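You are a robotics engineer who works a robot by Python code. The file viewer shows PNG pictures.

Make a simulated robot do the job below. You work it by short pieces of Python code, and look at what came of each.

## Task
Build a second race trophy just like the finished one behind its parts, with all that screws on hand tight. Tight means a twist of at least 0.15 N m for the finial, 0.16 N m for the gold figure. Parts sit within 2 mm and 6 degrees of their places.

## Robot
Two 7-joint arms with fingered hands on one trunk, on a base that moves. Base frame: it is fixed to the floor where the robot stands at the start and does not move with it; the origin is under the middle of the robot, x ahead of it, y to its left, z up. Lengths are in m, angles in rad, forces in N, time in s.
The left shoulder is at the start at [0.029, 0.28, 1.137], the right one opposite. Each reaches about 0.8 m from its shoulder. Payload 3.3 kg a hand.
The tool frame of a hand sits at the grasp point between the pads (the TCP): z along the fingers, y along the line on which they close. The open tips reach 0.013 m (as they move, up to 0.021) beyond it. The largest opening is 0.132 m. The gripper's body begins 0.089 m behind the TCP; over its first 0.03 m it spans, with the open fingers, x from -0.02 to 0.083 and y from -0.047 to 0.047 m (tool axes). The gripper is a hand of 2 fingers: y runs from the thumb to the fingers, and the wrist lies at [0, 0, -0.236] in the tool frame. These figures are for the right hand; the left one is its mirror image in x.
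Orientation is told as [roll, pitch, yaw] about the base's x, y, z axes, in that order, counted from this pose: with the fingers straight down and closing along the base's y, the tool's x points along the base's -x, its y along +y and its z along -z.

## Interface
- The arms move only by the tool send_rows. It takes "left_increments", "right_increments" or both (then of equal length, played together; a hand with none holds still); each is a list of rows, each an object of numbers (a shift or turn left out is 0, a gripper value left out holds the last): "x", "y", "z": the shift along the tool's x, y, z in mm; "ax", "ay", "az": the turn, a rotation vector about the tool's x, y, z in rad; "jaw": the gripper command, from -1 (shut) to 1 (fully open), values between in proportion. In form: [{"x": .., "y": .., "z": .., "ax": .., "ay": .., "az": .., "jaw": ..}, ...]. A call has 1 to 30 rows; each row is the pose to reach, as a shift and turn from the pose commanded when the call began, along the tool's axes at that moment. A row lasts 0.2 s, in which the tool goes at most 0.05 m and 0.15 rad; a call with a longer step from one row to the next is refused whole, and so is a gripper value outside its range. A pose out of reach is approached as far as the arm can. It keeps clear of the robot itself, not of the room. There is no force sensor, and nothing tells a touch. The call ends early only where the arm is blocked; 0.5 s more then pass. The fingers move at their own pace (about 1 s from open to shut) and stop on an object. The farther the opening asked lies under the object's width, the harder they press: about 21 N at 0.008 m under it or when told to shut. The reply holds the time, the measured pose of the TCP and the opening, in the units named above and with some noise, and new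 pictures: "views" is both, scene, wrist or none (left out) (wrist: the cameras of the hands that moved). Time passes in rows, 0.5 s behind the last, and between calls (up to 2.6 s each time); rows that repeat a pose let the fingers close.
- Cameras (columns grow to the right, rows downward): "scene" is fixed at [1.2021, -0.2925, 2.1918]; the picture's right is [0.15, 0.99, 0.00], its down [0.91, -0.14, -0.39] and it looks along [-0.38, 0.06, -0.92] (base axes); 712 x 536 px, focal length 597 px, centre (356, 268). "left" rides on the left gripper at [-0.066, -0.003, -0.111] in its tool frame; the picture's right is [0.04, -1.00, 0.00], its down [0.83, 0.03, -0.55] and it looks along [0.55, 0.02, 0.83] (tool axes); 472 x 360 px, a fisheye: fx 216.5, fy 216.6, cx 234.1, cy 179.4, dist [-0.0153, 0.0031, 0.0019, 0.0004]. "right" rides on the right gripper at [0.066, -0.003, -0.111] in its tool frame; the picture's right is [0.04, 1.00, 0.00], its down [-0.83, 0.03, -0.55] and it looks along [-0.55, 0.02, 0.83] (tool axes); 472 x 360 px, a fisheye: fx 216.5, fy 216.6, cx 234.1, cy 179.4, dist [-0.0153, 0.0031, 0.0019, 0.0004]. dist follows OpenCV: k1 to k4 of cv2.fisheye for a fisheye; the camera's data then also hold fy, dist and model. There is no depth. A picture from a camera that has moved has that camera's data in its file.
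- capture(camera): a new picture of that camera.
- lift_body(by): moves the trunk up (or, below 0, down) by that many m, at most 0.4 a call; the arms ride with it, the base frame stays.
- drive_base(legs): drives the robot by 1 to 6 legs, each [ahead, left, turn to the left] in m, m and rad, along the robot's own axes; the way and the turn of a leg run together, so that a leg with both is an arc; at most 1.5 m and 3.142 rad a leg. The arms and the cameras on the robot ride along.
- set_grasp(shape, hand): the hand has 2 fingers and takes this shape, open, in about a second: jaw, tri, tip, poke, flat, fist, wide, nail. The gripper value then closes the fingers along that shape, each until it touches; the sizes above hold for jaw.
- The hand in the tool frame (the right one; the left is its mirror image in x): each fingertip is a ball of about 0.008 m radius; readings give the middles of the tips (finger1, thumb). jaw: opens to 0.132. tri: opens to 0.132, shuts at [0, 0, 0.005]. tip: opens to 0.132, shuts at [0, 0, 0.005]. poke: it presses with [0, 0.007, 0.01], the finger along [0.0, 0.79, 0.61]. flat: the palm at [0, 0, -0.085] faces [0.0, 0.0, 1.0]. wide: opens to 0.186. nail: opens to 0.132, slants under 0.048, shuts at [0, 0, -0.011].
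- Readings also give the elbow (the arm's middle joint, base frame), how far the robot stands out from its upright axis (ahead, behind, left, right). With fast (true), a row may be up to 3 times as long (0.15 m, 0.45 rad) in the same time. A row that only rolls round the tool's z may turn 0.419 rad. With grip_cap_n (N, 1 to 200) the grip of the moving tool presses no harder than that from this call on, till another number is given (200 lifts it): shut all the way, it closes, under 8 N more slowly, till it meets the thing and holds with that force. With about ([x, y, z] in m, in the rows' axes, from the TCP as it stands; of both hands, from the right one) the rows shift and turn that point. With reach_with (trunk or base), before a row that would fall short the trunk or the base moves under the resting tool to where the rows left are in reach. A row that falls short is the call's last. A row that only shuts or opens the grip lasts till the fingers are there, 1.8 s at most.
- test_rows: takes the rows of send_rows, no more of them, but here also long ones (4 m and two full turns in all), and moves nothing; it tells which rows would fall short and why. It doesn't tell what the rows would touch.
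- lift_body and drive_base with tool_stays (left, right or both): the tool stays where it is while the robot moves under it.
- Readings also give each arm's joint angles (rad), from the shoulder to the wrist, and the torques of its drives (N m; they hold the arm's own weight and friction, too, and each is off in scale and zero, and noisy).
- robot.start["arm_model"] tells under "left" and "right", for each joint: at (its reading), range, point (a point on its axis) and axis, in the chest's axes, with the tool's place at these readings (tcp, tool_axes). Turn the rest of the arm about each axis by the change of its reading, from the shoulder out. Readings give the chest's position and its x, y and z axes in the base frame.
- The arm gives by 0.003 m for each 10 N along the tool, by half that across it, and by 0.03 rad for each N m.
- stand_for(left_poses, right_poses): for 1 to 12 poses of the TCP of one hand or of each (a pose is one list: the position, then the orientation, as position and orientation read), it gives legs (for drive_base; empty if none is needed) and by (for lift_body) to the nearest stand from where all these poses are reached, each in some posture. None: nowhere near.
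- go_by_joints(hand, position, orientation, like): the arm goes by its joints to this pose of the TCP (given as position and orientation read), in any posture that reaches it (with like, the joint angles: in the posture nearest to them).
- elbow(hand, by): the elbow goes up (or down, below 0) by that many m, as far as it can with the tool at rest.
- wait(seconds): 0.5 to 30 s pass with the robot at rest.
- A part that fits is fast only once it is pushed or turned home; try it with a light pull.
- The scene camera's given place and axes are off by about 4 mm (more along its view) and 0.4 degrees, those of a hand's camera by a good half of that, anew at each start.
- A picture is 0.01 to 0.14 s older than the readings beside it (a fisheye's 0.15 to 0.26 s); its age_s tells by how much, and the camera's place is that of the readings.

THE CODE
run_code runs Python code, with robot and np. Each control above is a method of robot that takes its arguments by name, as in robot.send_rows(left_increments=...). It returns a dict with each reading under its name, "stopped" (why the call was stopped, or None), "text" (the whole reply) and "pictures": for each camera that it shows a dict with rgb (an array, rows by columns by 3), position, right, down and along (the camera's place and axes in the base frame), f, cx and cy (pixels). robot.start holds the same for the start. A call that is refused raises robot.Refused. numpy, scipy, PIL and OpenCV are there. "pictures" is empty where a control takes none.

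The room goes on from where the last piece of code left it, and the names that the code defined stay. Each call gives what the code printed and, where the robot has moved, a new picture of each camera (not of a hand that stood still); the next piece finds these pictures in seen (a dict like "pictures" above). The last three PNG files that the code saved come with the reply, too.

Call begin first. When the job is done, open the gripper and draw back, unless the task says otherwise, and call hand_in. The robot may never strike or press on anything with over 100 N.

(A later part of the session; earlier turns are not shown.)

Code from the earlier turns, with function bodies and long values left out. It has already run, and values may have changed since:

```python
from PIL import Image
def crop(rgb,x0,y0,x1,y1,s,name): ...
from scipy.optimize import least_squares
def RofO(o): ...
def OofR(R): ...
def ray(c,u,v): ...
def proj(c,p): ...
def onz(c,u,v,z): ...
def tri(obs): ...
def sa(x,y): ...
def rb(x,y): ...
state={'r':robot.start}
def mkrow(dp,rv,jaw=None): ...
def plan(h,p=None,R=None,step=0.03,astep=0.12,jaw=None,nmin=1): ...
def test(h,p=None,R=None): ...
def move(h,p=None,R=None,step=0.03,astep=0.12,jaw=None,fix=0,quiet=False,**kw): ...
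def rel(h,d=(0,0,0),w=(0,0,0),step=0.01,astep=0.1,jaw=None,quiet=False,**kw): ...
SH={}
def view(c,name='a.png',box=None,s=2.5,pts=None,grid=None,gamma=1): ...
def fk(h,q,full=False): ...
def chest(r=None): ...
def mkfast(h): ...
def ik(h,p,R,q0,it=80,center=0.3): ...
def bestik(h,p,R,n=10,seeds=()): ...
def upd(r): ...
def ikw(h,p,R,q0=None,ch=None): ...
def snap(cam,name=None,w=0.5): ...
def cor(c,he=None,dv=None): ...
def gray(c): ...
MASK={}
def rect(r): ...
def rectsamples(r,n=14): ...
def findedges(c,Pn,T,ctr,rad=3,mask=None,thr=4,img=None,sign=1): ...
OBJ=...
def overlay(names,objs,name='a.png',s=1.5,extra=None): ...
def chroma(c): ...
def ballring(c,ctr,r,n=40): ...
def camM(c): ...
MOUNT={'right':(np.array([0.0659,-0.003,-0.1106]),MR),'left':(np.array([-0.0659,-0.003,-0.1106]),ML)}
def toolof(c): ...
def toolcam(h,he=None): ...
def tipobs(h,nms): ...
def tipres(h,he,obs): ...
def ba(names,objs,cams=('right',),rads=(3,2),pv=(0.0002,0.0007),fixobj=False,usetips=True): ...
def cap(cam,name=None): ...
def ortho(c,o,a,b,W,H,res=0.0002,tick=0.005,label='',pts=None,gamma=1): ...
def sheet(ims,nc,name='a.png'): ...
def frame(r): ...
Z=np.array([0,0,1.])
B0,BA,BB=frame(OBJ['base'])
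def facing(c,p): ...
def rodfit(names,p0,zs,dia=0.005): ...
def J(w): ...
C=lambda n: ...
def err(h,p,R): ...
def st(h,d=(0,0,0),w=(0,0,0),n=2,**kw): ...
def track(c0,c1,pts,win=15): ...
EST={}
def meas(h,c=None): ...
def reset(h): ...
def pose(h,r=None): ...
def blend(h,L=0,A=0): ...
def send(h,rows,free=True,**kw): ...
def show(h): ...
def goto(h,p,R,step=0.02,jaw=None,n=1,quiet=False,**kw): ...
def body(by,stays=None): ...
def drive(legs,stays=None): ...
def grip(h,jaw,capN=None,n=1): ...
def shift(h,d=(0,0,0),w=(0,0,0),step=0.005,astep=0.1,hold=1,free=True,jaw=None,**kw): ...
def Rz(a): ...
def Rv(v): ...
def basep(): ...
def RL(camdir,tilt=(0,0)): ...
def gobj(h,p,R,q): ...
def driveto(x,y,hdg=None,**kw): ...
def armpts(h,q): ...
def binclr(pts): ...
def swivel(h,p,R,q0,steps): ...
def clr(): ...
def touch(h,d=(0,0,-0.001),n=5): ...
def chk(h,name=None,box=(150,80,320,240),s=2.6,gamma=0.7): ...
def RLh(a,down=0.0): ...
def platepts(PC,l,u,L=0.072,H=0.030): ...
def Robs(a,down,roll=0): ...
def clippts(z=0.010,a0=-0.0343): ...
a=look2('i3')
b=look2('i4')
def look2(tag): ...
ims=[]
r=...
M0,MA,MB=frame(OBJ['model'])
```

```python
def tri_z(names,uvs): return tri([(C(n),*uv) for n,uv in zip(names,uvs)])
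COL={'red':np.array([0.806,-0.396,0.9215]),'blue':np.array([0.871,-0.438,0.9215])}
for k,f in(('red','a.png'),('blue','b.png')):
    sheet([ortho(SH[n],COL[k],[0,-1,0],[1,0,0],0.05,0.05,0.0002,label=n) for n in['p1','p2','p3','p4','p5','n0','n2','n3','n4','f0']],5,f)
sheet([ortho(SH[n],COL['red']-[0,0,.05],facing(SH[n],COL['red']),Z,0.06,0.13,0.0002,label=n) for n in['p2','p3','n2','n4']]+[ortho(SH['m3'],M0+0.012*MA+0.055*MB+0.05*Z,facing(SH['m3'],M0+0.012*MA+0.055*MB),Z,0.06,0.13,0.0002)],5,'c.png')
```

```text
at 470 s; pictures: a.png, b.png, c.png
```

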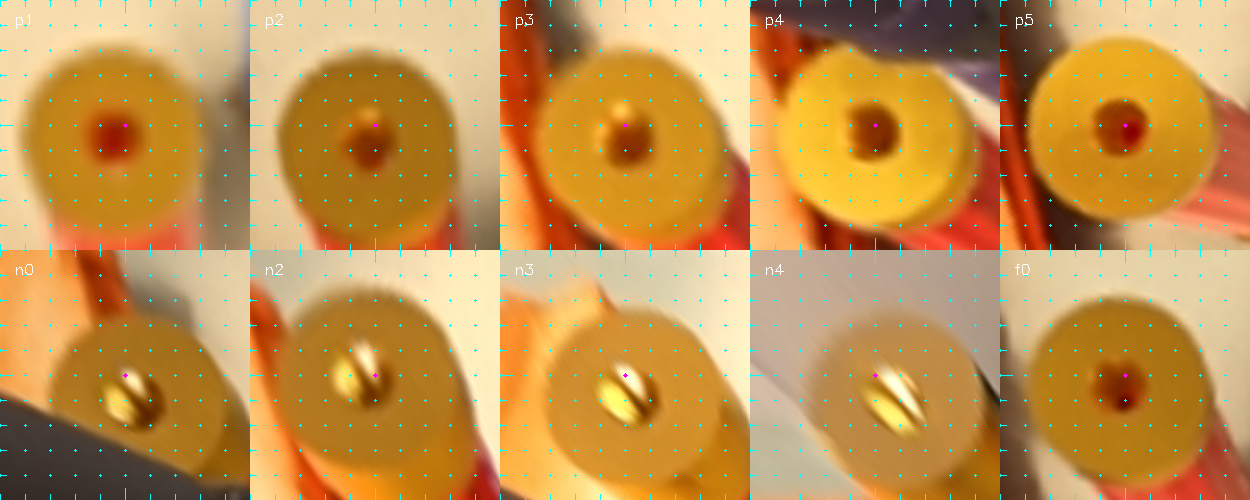

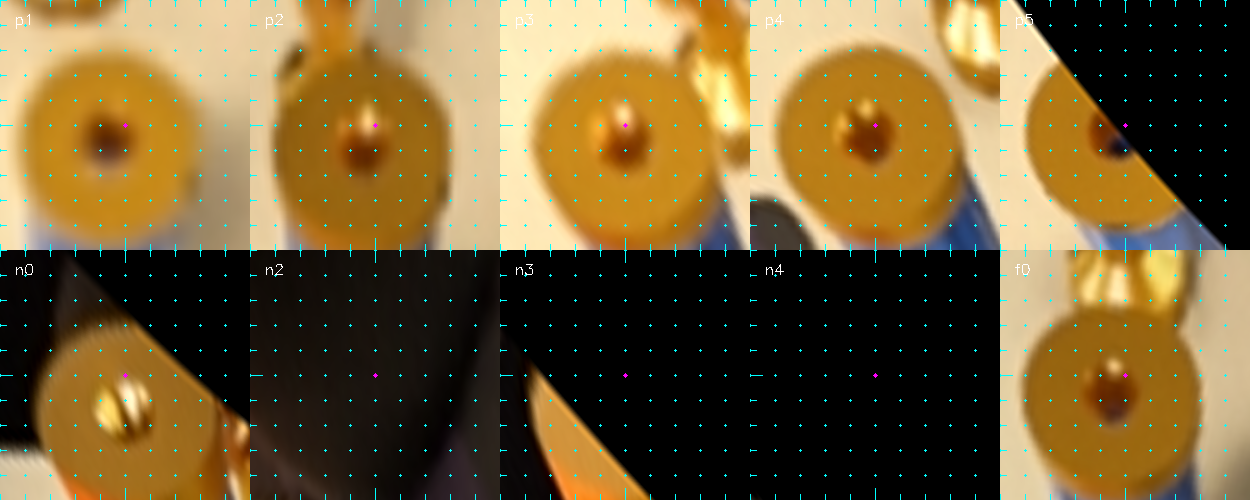

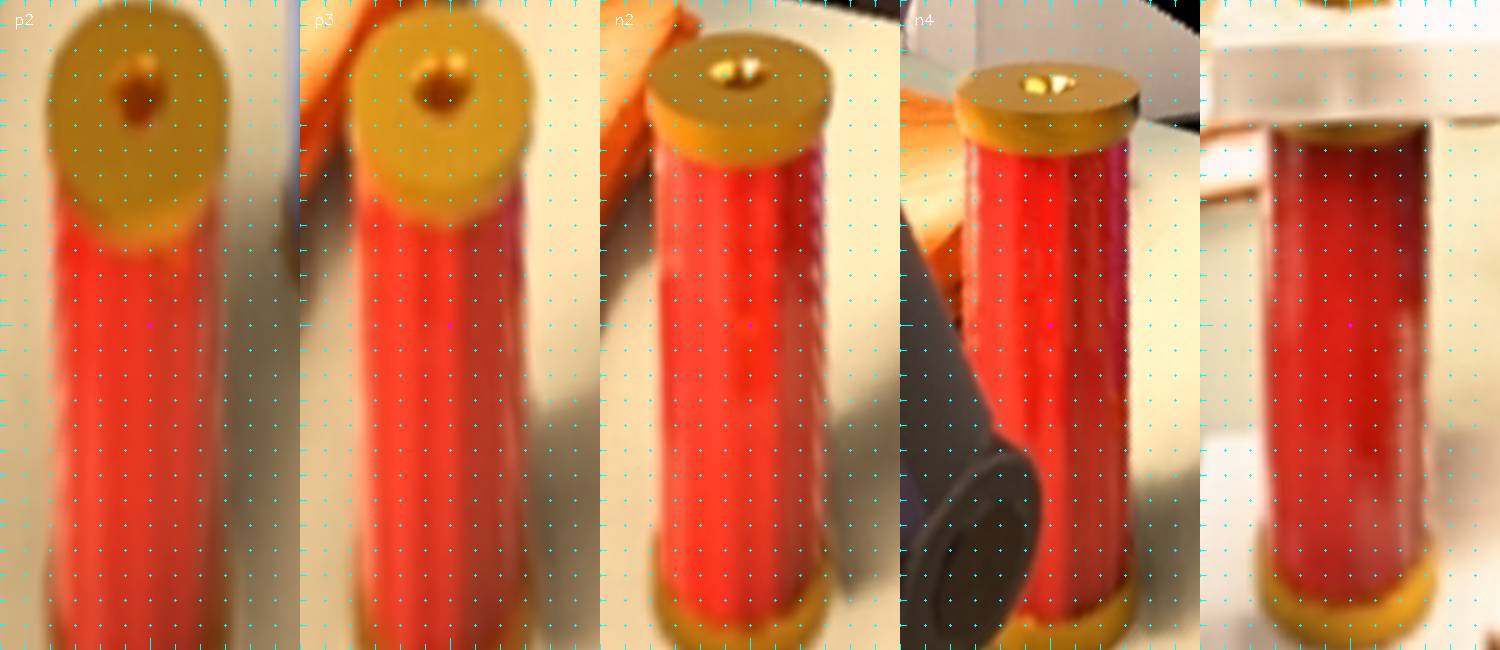

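```python
COL={'red':np.array([0.8055,-0.3945,0.9197]),'blue':np.array([0.8705,-0.4355,0.9197])}
move('left',[0.58,0.30,1.04],RofO([0,0,2.2]))
move('right',[0.50,-0.15,1.0],RofO([0,0,0])); move('right',[0.62,-0.16,1.06],RofO([0,0,0])); move('right',[0.68,-0.20,1.03],RofO([0,0,0]),jaw=J(0.065))
driveto(0.28,-0.09,0.0)
cp,cR=chest()
for k,tl in(('red',0),('blue',-0.25),('blue',-0.35)):
  for cz in(1.33,1.25,1.2):
    for dz in(-0.012,0.06):
        q,e,m,el=ikw('right',COL[k]+[0,0,dz],RofO([0,tl,0]),ch=(np.array([cp[0]+(1.33-cz)*0.04,cp[1],cz]),cR)); print(k,tl,cz,dz,np.round(q,2),round(e,3),round(m,2),np.round(el,2))
```

```text
left t 471.9 est [0.5808 0.3011 1.0415] [0.002 0.001 2.199] meas-est [0.2 0.3 0.5] [-4.  2. -3.] w 0.1315 q [ 1.92  0.7  -2.02  2.06 -1.25  0.14  0.37]
right t 474.1 est [ 0.4999 -0.15    0.9992] [0.    0.    0.001] meas-est [-0.1 -0.  -0.8] [1. 0. 4.] w 0.1318 q [ 1.8   0.34 -2.    2.3  -1.17 -0.07  1.9 ]
right t 475.6 est [ 0.6183 -0.1603  1.06  ] [0.    0.    0.001] meas-est [-1.5 -0.3 -0. ] [2. 2. 4.] w 0.1318 q [ 1.94  0.37 -1.99  1.84 -1.21  0.26  1.44]
right t 476.8 est [ 0.6798 -0.1997  1.0303] [0.    0.    0.001] meas-est [-0.1  0.5  0.5] [2. 0. 4.] w 0.0767 q [ 1.87  0.36 -2.1   1.5  -1.17  0.3   1.13]
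base [0.2785, -0.0942, 0.003] chest [0.2854, -0.0923, 1.3352]
red 0 1.33 -0.012 [ 1.43  0.07 -2.52  0.4  -0.9   0.76  0.69] 0.0 0.05 [ 0.59 -0.37  1.27]
red 0 1.33 0.06 [ 1.59  0.15 -2.24  0.53 -1.21  0.58  0.48] 0.0 0.26 [ 0.59 -0.39  1.32]
red 0 1.25 -0.012 [ 1.62  0.19 -2.18  0.59 -1.24  0.51  0.48] 0.0 0.22 [ 0.6  -0.4   1.25]
red 0 1.25 0.06 [ 1.81  0.2  -2.27  0.73 -1.29  0.64  0.54] 0.0 0.18 [ 0.59 -0.41  1.3 ]
red 0 1.2 -0.012 [ 1.76  0.23 -2.21  0.74 -1.28  0.56  0.54] 0.0 0.19 [ 0.6  -0.41  1.24]
red 0 1.2 0.06 [ 1.94  0.18 -2.38  0.77 -1.3   0.78  0.55] 0.0 0.17 [ 0.59 -0.4   1.28]
blue -0.25 1.33 -0.012 [ 1.37  0.15 -2.47  0.31 -0.67  0.62  0.7 ] 0.0 0.09 [ 0.58 -0.4   1.25]
blue -0.25 1.33 0.06 [ 1.53  0.24 -2.02  0.42 -1.07  0.33  0.33] 0.0 0.38 [ 0.59 -0.42  1.3 ]
blue -0.25 1.25 -0.012 [ 1.54  0.28 -1.9   0.47 -1.13  0.22  0.28] 0.0 0.34 [ 0.59 -0.43  1.23]
blue -0.25 1.25 0.06 [ 1.72  0.32 -1.98  0.61 -1.22  0.3   0.37] 0.0 0.25 [ 0.59 -0.44  1.28]
blue -0.25 1.2 -0.012 [ 1.66  0.34 -1.93  0.63 -1.2   0.23  0.36] 0.0 0.27 [ 0.59 -0.44  1.22]
blue -0.25 1.2 0.06 [ 1.85  0.31 -2.1   0.64 -1.25  0.43  0.4 ] 0.0 0.21 [ 0.59 -0.44  1.26]
blue -0.35 1.33 -0.012 [ 1.29  0.36 -1.57  0.53 -0.94 -0.1   0.14] 0.0 0.49 [ 0.57 -0.45  1.25]
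blue -0.35 1.33 0.06 [ 1.47  0.48 -1.66  0.81 -1.08 -0.09  0.33] 0.0 0.39 [ 0.57 -0.48  1.3 ]
blue -0.35 1.25 -0.012 [ 1.5   0.5  -1.68  0.87 -1.09 -0.08  0.37] 0.0 0.38 [ 0.57 -0.49  1.23]
blue -0.35 1.25 0.06 [ 1.71  0.51 -1.84  0.97 -1.16  0.05  0.49] 0.0 0.31 [ 0.57 -0.49  1.28]
blue -0.35 1.2 -0.012 [ 1.65  0.52 -1.79  0.97 -1.14  0.    0.47] 0.0 0.33 [ 0.57 -0.49  1.21]
blue -0.35 1.2 0.06 [ 1.86  0.5  -1.94  0.99 -1.2   0.16  0.54] 0.0 0.27 [ 0.57 -0.49  1.27]
at 479 s; pictures: scene, right, left
```

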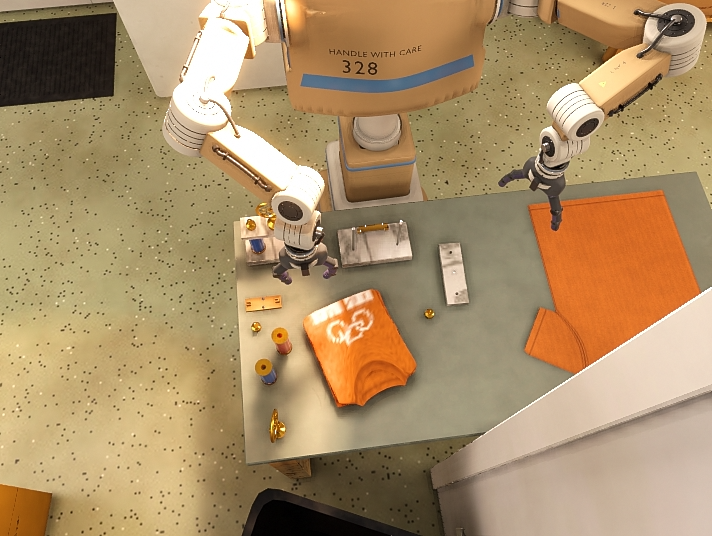

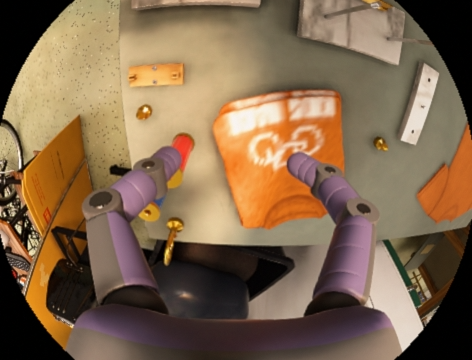

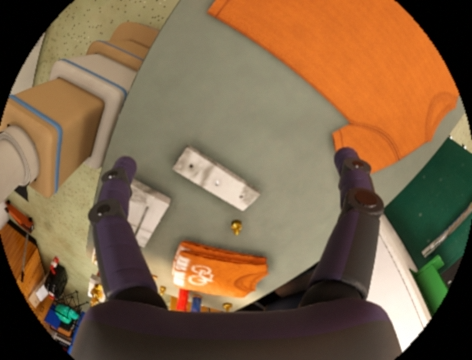

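```python
body(-0.04,'right')
Rr_=RofO([0,-0.15,0])
def ring(p,r,n=16): return [np.asarray(p)+r*np.array([np.cos(t),np.sin(t),0]) for t in np.linspace(0,2*np.pi,n,endpoint=False)]
goto('right',COL['red']+[0,0,0.03],Rr_,jaw=J(0.06)); print(state['r']['right_elbow'])
c=snap('right','r0'); sheet([ortho(c,COL['red'],[0,-1,0],[1,0,0],0.06,0.06,0.00012,pts=ring(COL['red'],0.0182)),view(c,None,(160,90,285,215),4)],2)
```

```text
chest [0.2856, -0.0908, 1.297]
right t 484.0 est [ 0.8053 -0.394   0.9498] [-0.001 -0.149  0.   ] meas-est [-0.3  0.7  0.1] [-2.  1.  0.] w 0.0596 q [ 1.74  0.42 -2.17  1.16 -1.02  0.23  0.81]
[0.5769, -0.4709, 1.3218]
at 485 s; pictures: scene, right, left, a.png
```

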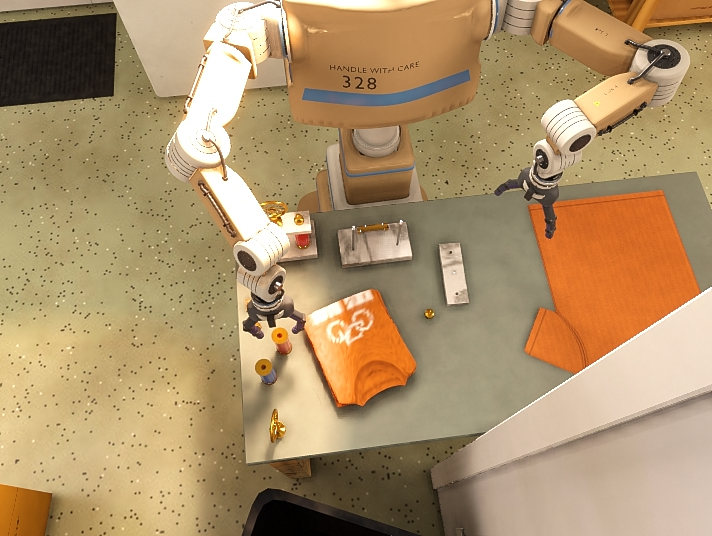

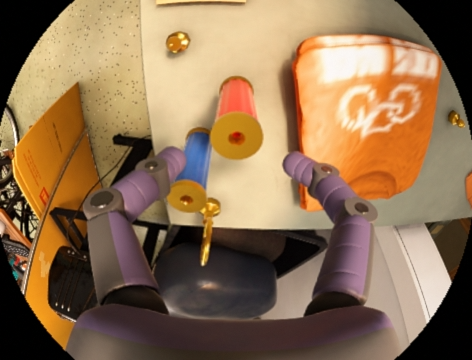

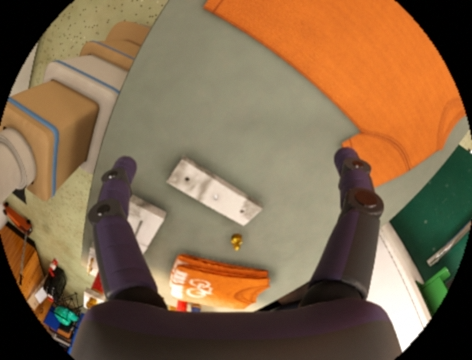

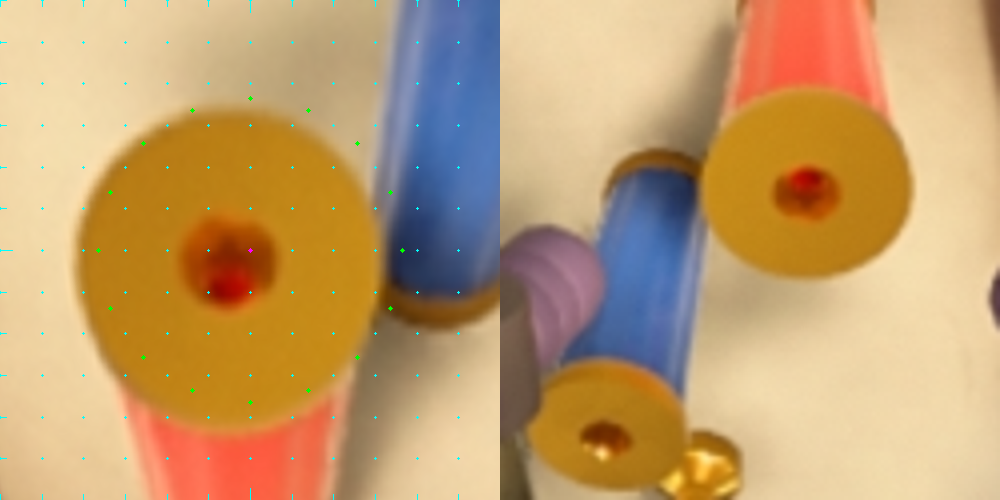

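```python
def camtool(c):
    """the picture c with its pose given in the tool frame"""
    t,M=MOUNT[c['cam']]; d=dict(c); d.update(position=t,right=M[:,0],down=M[:,1],along=M[:,2]); return d
def camest(c):
    """the picture c posed by the filtered tool pose"""
    h=c['cam']; p,R=pose(h); t,M=MOUNT[h]; W=R@M; d=dict(c); d.update(position=p+R@t,right=W[:,0],down=W[:,1],along=W[:,2]); return d
COL['red']+=[-0.001,0.002,0]
goto('right',COL['red']+[-0.00075,0,-0.012],Rr_,step=0.007)
c=camest(snap('right','r1')); sheet([ortho(c,COL['red'],[0,-1,0],[1,0,0],0.06,0.06,0.00012,pts=ring(COL['red'],0.0182)),view(c,None,(170,100,295,225),4)],2)
```

```text
right t 487.2 est [ 0.8035 -0.3924  0.9078] [ 0.001 -0.15   0.   ] meas-est [-0.7  0.3  0.3] [4. 1. 1.] w 0.0596 q [ 1.64  0.4  -2.17  1.1  -0.95  0.2   0.79]
at 488 s; pictures: scene, right, a.png
```

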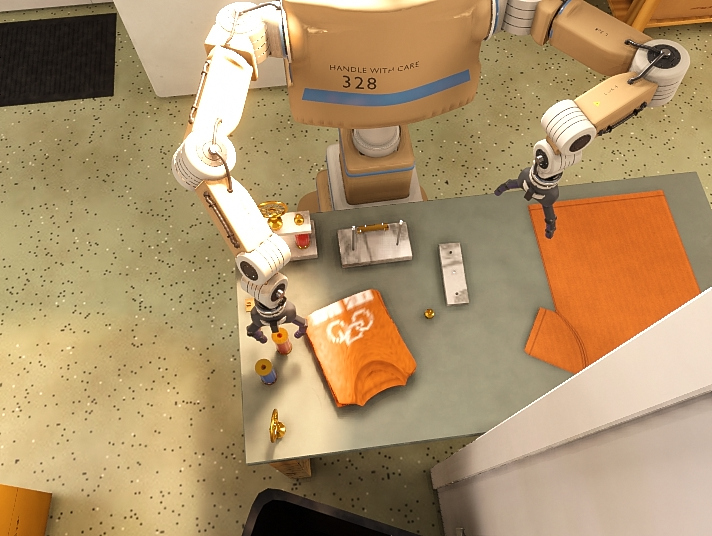

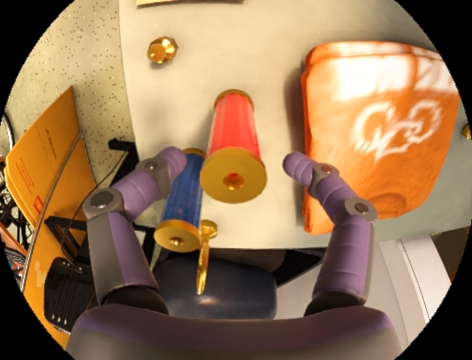

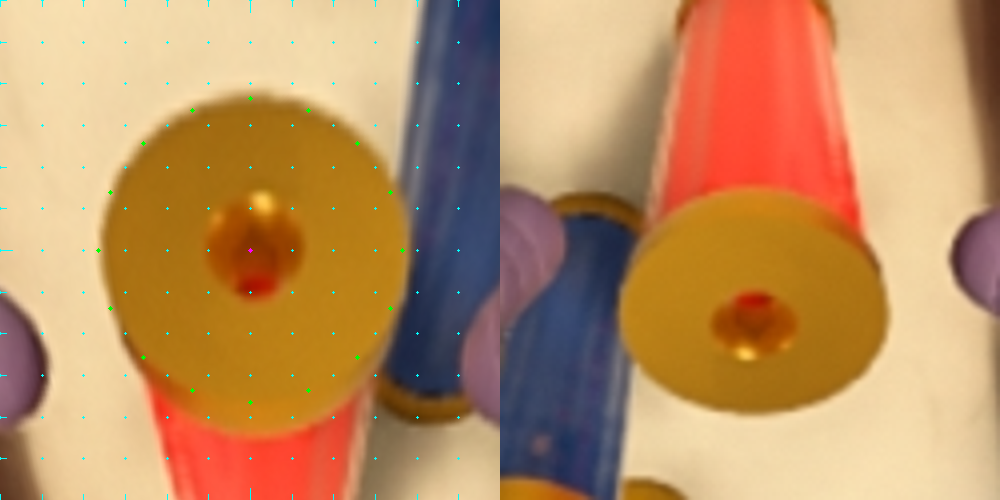

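```python
BC=(160,80,310,230)
shift('right',(0.0004,-0.0005,0),free=False)
grip('right',J(0.044),7,n=1); grip('right',-1,7); upd(robot.wait(seconds=1.5)); ims=[chk('right','r2',BC,3,1)]
grip('right',-1,10); 
shift('right',(0,0,0.015),step=0.004); ims.append(chk('right','r3',BC,3,1))
shift('right',(-0.04,0.03,0.06),step=0.008); ims.append(chk('right','r4',BC,3,1)); show('right')
sheet(ims,3)
```

```text
width 0.0437 [[0.0002, 0.0305, 0.0051], [0.0001, -0.03, 0.0055]]
width 0.0301 [[0.0001, 0.0239, 0.0053], [-0.0003, -0.0225, 0.0052]]
  t 492.3 w 0.0298 [[0.0001, 0.0239, 0.0053], [-0.0003, -0.0225, 0.0052]]
width 0.0298 [[0.0001, 0.0239, 0.0053], [-0.0003, -0.0225, 0.0052]]
  t 493.9 w 0.0299 [[0.0001, 0.0239, 0.0053], [-0.0003, -0.0225, 0.0052]]
  t 496.3 w 0.0299 [[0.0001, 0.0239, 0.0053], [-0.0003, -0.0225, 0.0052]]
right t 496.3 est [ 0.7645 -0.3632  0.9828] [ 0.002 -0.15  -0.   ] meas-est [ 0.8 -0.8  0.2] [ 3. -0. -0.] w 0.0299 q [ 1.82  0.49 -2.08  1.48 -1.11  0.13  0.99]
at 496 s; pictures: scene, right, a.png
```

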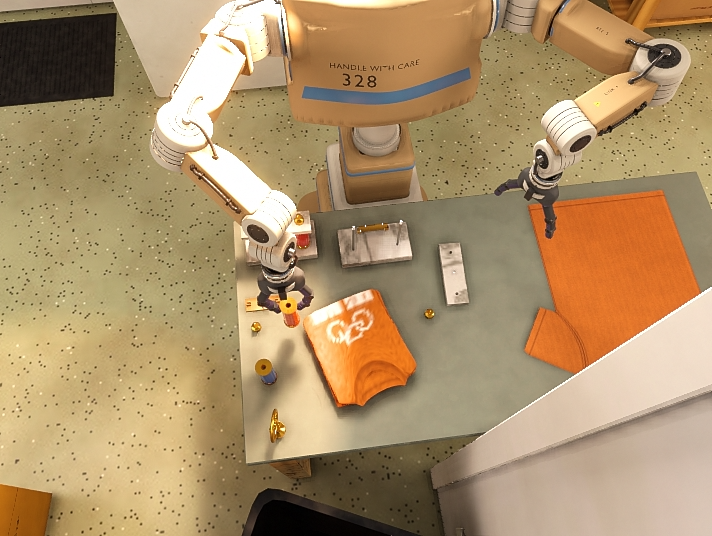

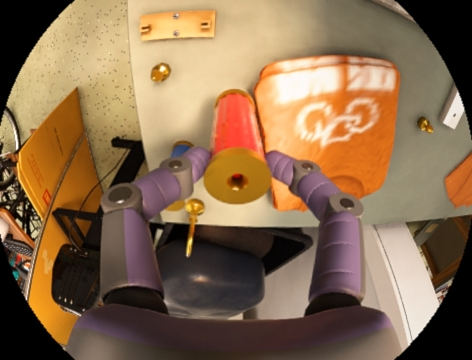

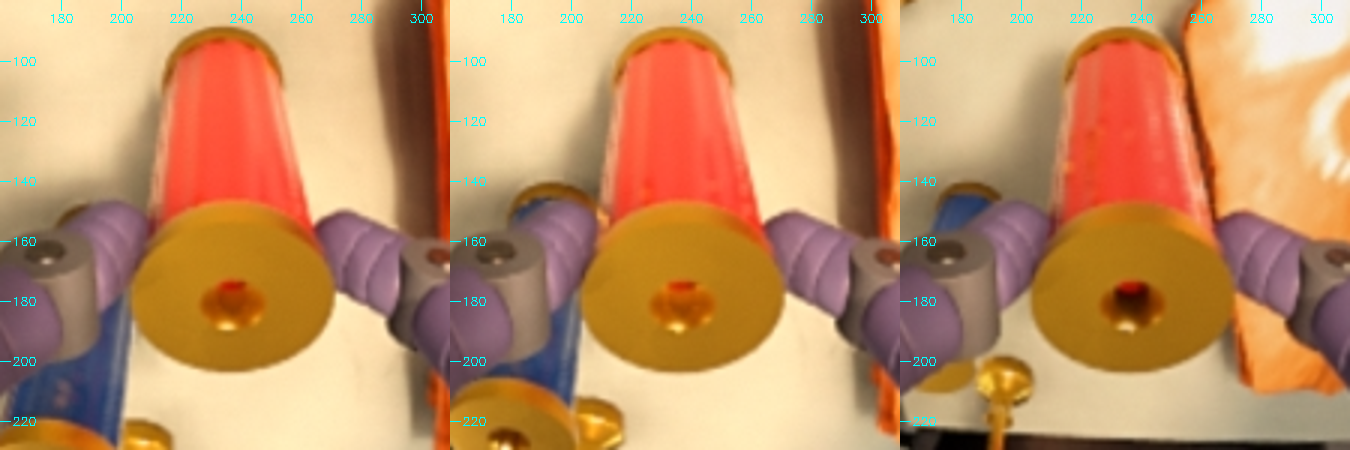

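```python
move('right',[0.69,-0.27,1.075],Rr_,step=0.015)
body(0.12,'right')
move('left',[0.62,0.24,1.08],RofO([0,0,np.pi/2]))
driveto(0.235,0.0,0.0)
ROD=[np.array([0.5888,-0.1985,0.968]),np.array([0.5904,-0.0883,0.968])]
gT=np.array([0,0,0.0])
goto('right',ROD[1]+[-0.001,0,0.086+0.015],Rr_,step=0.012)
Ro=RL((0,1),(0,0.75)); print(test('left',[0.592,0.03,0.955],Ro))
goto('left',[0.592,0.03,0.955],Ro)
cr=snap('right','r5'); cl=cap('left','r6'); view(cr,'a.png',grid=20); view(cl,'b.png',grid=20)
```

```text
right t 499.0 est [ 0.6887 -0.27    1.0751] [-0.001 -0.15   0.   ] meas-est [-1.2 -0.   0.1] [-5. -1.  1.] w 0.0299 q [ 2.09  0.36 -1.96  1.87 -1.23  0.24  1.48]
chest [0.2857, -0.0911, 1.4158]
left t 503.8 est [0.6206 0.2385 1.0807] [-0.001 -0.     1.573] meas-est [ 0.3 -0.8  0.4] [ 0. -1.  2.] w 0.1315 q [ 1.81  0.86 -2.05  2.01 -1.23  0.01 -0.45]
base [0.2354, 0.0003, 0.0] chest [0.2452, -0.0026, 1.4153]
right t 509.0 est [ 0.5899 -0.0884  1.0694] [ 0.    -0.15  -0.001] meas-est [ 0.8 -0.1  0.7] [ 1. -1. -2.] w 0.0291 q [ 1.75  0.06 -1.98  1.85 -1.16 -0.09  1.77]
every row is in reach
left fingertips at the last pose, as now bent (base frame): [[0.518, 0.027, 0.95], [0.666, 0.027, 0.95]]
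left t 514.1 est [0.592  0.0303 0.9549] [-0.001  0.752  1.569] meas-est [-0.   0.3 -0.1] [-3. -1. -2.] w 0.1315 q [ 1.13  0.46 -1.89  1.5  -0.4   0.09 -0.66]
at 515 s; pictures: scene, right, left, a.png, b.png
```

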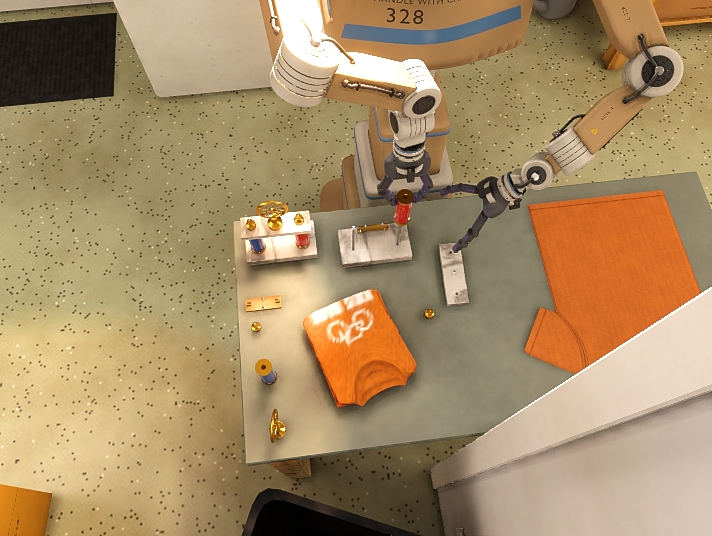

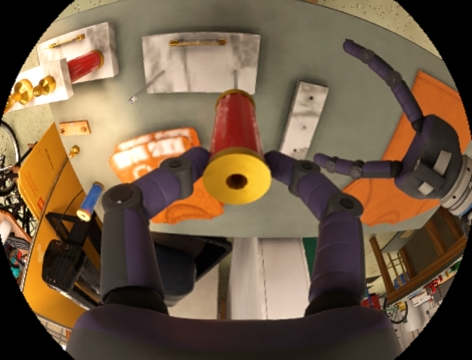

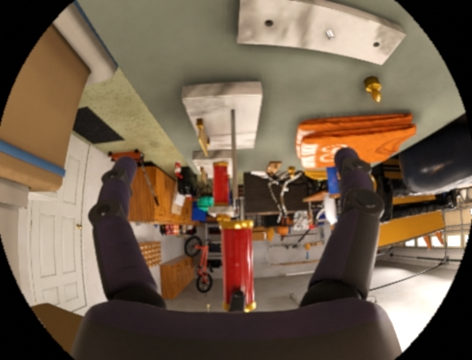

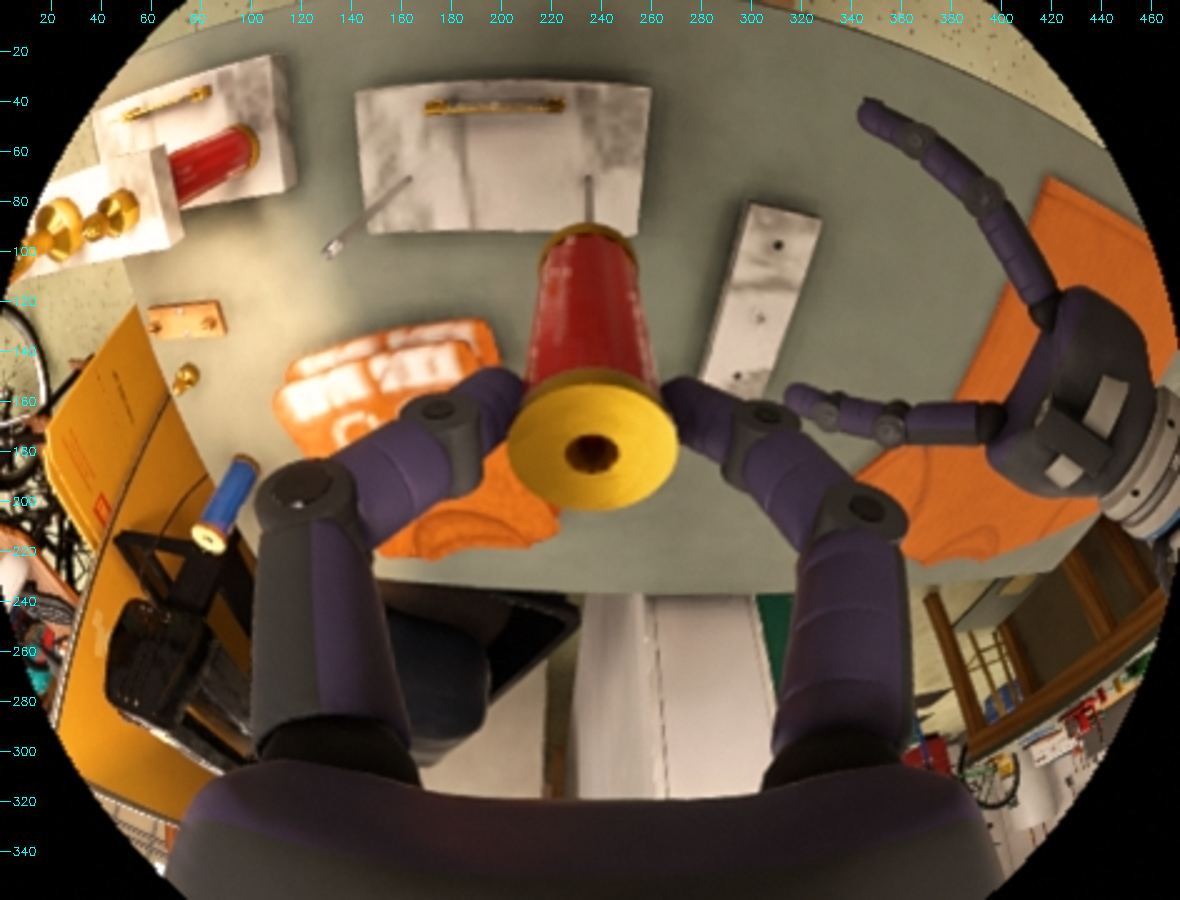

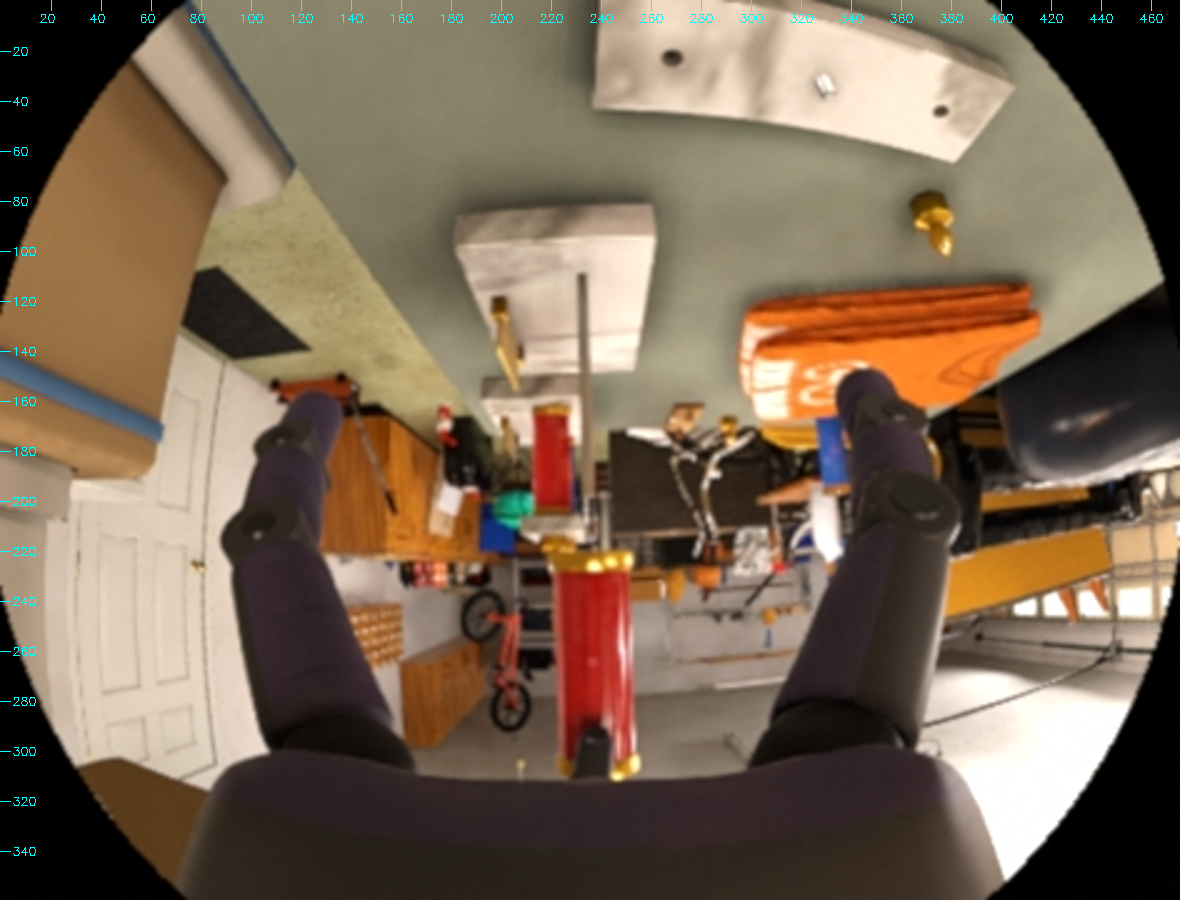

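```python
print(pose('right')); print(pose('left'))
```

```text
(array([ 0.5899, -0.0884,  1.0694]), array([[-0.9887,  0.0009,  0.1497],
       [ 0.0009,  1.    ,  0.0003],
       [-0.1497,  0.0004, -0.9887]]))
(array([0.592 , 0.0303, 0.9549]), array([[-0.0014, -1.    , -0.0002],
       [-0.7305,  0.0011, -0.6829],
       [ 0.6829, -0.0008, -0.7305]]))
at 515 s; pictures: none, as the robot has not moved
```

```python
shift('right',(-0.0005,0,-0.011),step=0.004)
show('right')
a=chk('right','r7',box=(130,120,340,360),s=2.6); b=chk('left','l7',box=(130,60,340,300),s=2.6)
sheet([a,b],2,'a.png')
```

```text
right t 515.6 est [ 0.5891 -0.0884  1.0583] [ 0.001 -0.15  -0.001] meas-est [-0.6 -0.2 -0.3] [ 1. -0. -1.] w 0.0291 q [ 1.75  0.04 -2.01  1.85 -1.14 -0.1   1.78]
  t 515.6 w 0.0291 [[-0.0003, 0.0231, 0.0045], [-0.0003, -0.0225, 0.0052]]
  t 515.6 w 0.1315 [[-0.0001, 0.0736, 0.0048], [0.0, -0.0738, 0.0053]]
at 516 s; pictures: scene, right, a.png
```

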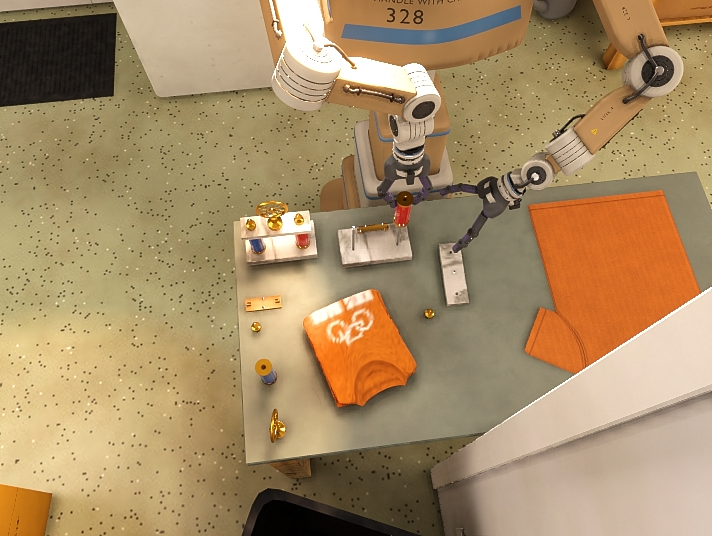

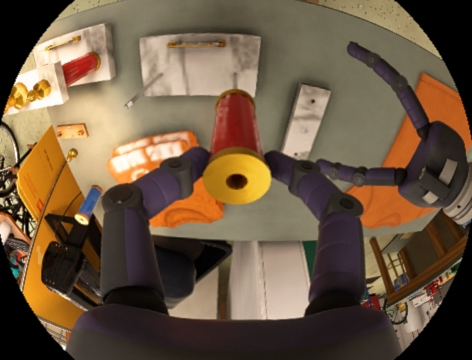

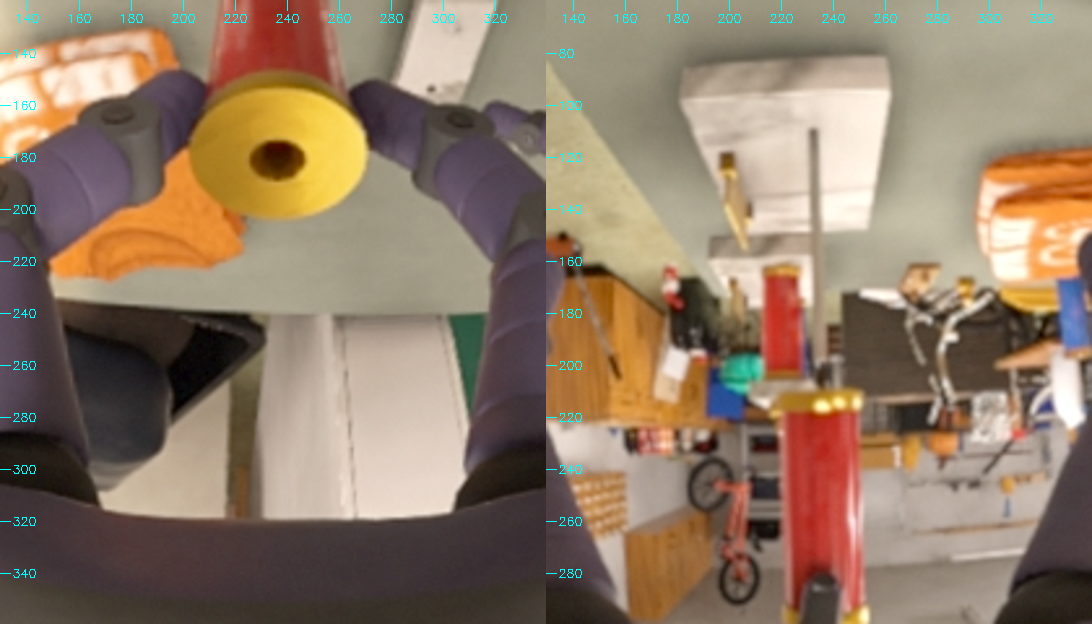

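```python
touch('right',(0,0,-0.002),7)
a=chk('right','r8',box=(130,60,340,300),s=2.6); b=chk('left','l8',box=(130,60,340,300),s=2.6)
sheet([a,b],2,'a.png')
```

```text
[ 0.5891 -0.0884  1.0563] [-0.4 -0.2  0.9] [[-0.0003, 0.0231, 0.0045], [-0.0003, -0.0225, 0.0052]] [11.37, 1.46, 4.73, -0.44, -0.01, -0.22, -0.11]
[ 0.5891 -0.0884  1.0543] [ 0.  -0.6  0.5] [[-0.0003, 0.0231, 0.0045], [-0.0003, -0.0225, 0.0052]] [11.52, 0.88, 5.11, -0.32, -0.04, -0.18, -0.1]
[ 0.5891 -0.0884  1.0523] [-0.1 -0.7  0.8] [[-0.0003, 0.0231, 0.0045], [-0.0003, -0.0225, 0.0052]] [12.31, 1.35, 5.32, -0.16, -0.16, 0.0, -0.11]
[ 0.5891 -0.0884  1.0503] [-0.2 -1.5  0.6] [[-0.0003, 0.0231, 0.0045], [-0.0003, -0.0225, 0.0052]] [11.59, 0.67, 4.96, 0.02, -0.16, -0.15, -0.06]
[ 0.5891 -0.0884  1.0483] [ 0.5 -1.   1.1] [[-0.0003, 0.0231, 0.0045], [-0.0003, -0.0225, 0.0052]] [11.69, 1.33, 4.88, 0.17, 0.01, -0.18, -0.11]
[ 0.5891 -0.0884  1.0463] [ 0.1 -1.6  1.3] [[-0.0003, 0.0231, 0.0045], [-0.0003, -0.0225, 0.0052]] [11.62, 0.76, 5.0, -0.15, -0.07, -0.16, -0.08]
[ 0.5891 -0.0884  1.0443] [-0.7 -0.7  1.6] [[-0.0003, 0.0231, 0.0045], [-0.0003, -0.0225, 0.0052]] [11.48, 0.57, 5.02, -0.05, -0.09, -0.12, -0.05]
  t 520.2 w 0.0291 [[-0.0003, 0.0231, 0.0045], [-0.0003, -0.0225, 0.0052]]
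  t 520.2 w 0.1315 [[-0.0001, 0.0736, 0.0048], [0.0, -0.0738, 0.0053]]
at 520 s; pictures: scene, right, a.png
```

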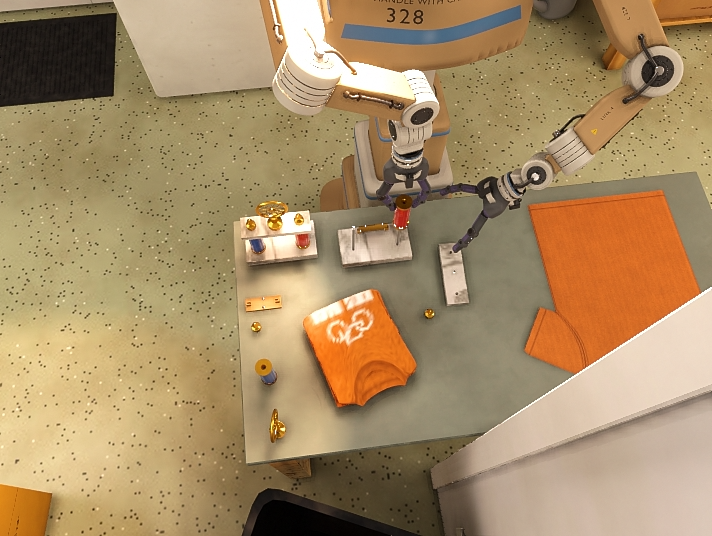

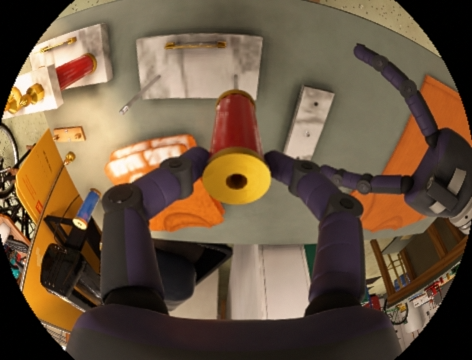

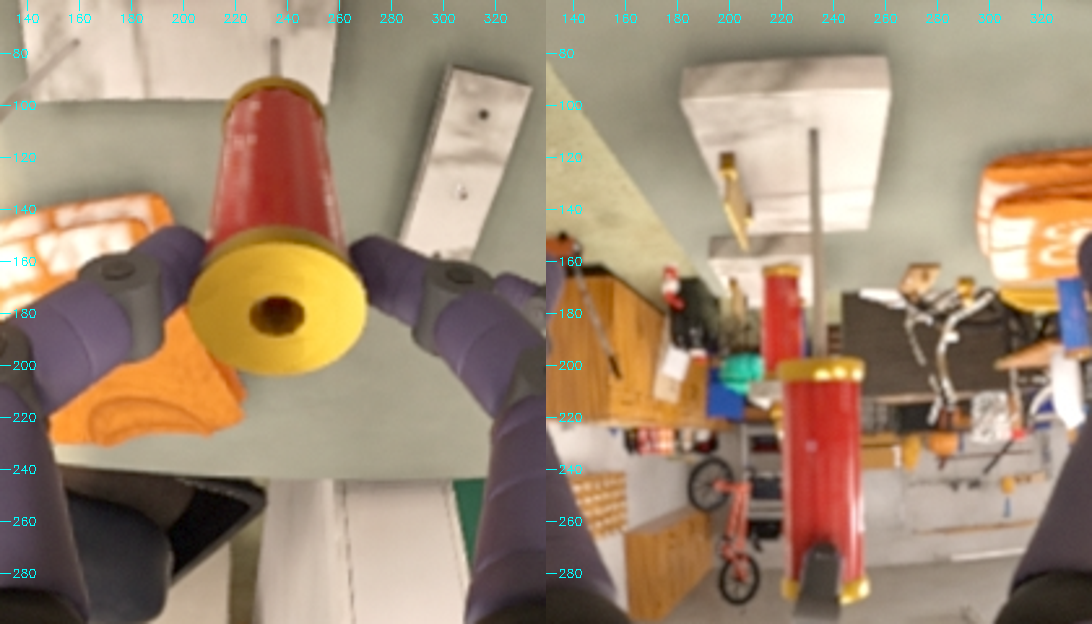

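```python
for i in range(5):
    r=shift('right',(0,0,-0.01),step=0.005,free=False); p,R=meas('right')
    print(np.round(EST['right'][0],4),np.round((p-EST['right'][0])*1e3,1),r['right_gripper_width'],r['right_joint torques'])
a=chk('right','r8',box=(130,60,340,300),s=2.6); b=chk('left','l8',box=(130,60,340,300),s=2.6)
sheet([a,b],2,'a.png')
```

```text
[ 0.5891 -0.0884  1.0343] [-1.4 -0.5  0.5] 0.0291 [11.99, 0.72, 5.16, 0.07, -0.03, -0.15, -0.06]
[ 0.5891 -0.0884  1.0243] [-0.6 -1.1  0.7] 0.0291 [11.49, 1.1, 4.77, -0.03, -0.05, -0.16, -0.13]
[ 0.5891 -0.0884  1.0143] [ 0.5 -1.   0.8] 0.0291 [11.52, 0.21, 4.72, -0.13, -0.03, -0.2, -0.11]
[ 0.5891 -0.0884  1.0043] [-1.3 -1.3  0. ] 0.0291 [11.53, 0.4, 4.7, 0.4, -0.11, -0.12, -0.06]
[ 0.5891 -0.0884  0.9943] [-0.2 -1.6 -0.3] 0.0291 [11.73, 0.51, 4.74, 0.24, -0.04, -0.18, -0.07]
  t 523.9 w 0.0291 [[-0.0003, 0.0231, 0.0045], [-0.0003, -0.0225, 0.0052]]
  t 523.9 w 0.1315 [[-0.0001, 0.0736, 0.0048], [0.0, -0.0738, 0.0053]]
at 524 s; pictures: scene, right, a.png
```

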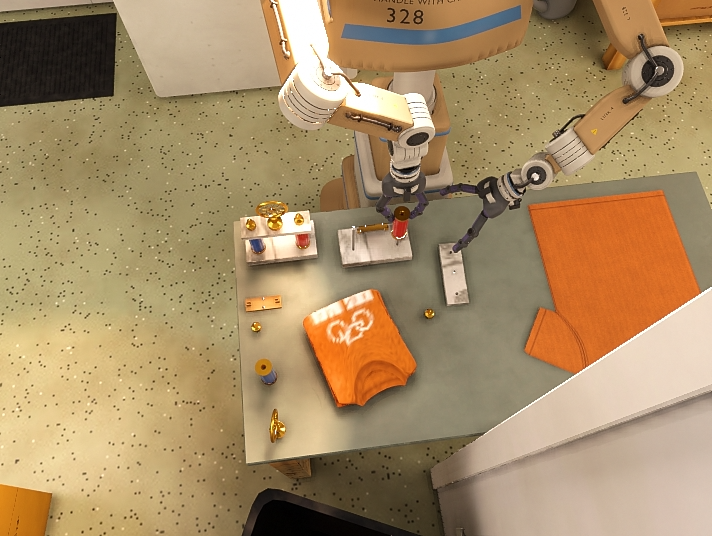

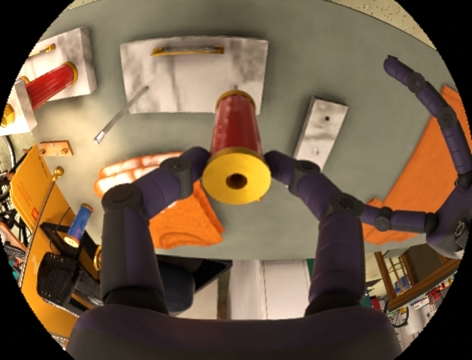

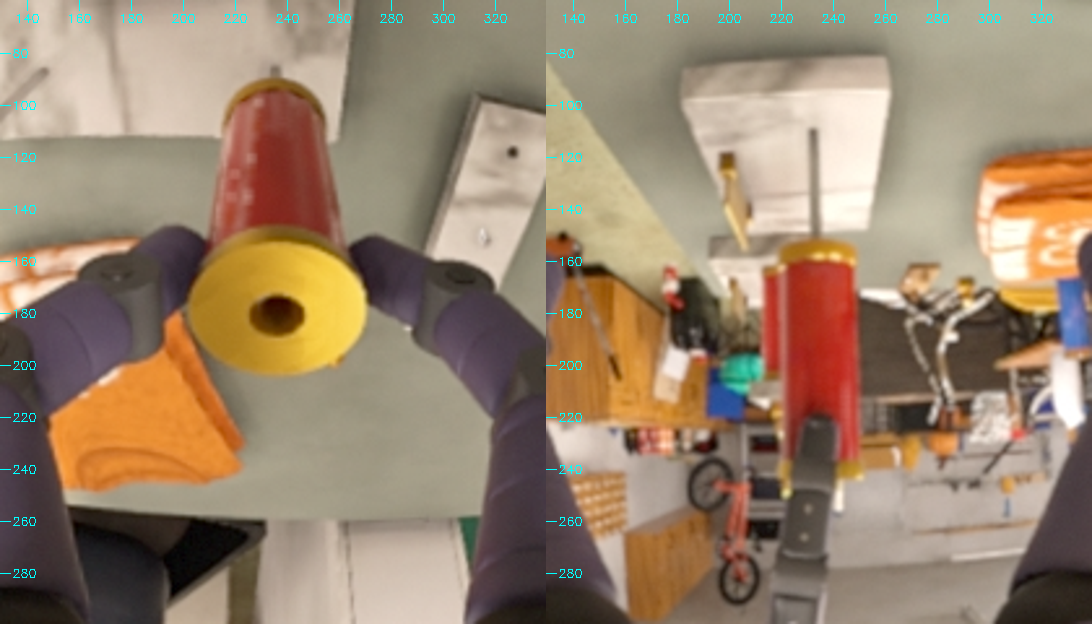

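```python
for i in range(6):
    r=shift('right',(0,0,-0.01),step=0.005,free=False); p,R=meas('right')
    print(np.round(EST['right'][0],4),np.round((p-EST['right'][0])*1e3,1),r['right_gripper_width'],r['right_joint torques'])
a=chk('right','r8',box=(130,60,340,300),s=2.6); b=chk('left','l8',box=(130,60,340,300),s=2.6)
sheet([a,b],2,'a.png')
```

```text
[ 0.5891 -0.0884  0.9843] [ 0.6 -1.2  0. ] 0.0291 [11.76, 0.45, 4.67, 0.49, -0.07, -0.18, -0.09]
[ 0.5891 -0.0884  0.9743] [-0.6 -1.7  0.3] 0.0291 [11.8, 0.12, 4.24, 0.62, -0.2, -0.1, -0.07]
[ 0.5891 -0.0884  0.9643] [ 0.4 -1.3 -0.8] 0.029 [12.12, -0.07, 4.57, 0.49, -0.05, -0.22, -0.07]
[ 0.5891 -0.0884  0.9543] [-1.1 -0.7  0.1] 0.029 [10.55, -0.55, 4.16, 0.93, -0.09, 0.22, -0.09]
[ 0.5891 -0.0884  0.9443] [-0.4 -0.9 -0.2] 0.029 [11.33, -0.5, 4.42, 0.66, -0.08, -0.11, -0.09]
[ 0.5891 -0.0884  0.9343] [-0.2 -1.5 -0.3] 0.029 [11.5, -0.03, 4.36, 0.57, 0.0, -0.2, -0.07]
  t 528.4 w 0.029 [[0.0, 0.0242, 0.0051], [-0.0003, -0.0225, 0.0052]]
  t 528.4 w 0.1315 [[-0.0001, 0.0736, 0.0048], [0.0, -0.0738, 0.0053]]
at 528 s; pictures: scene, right, a.png
```

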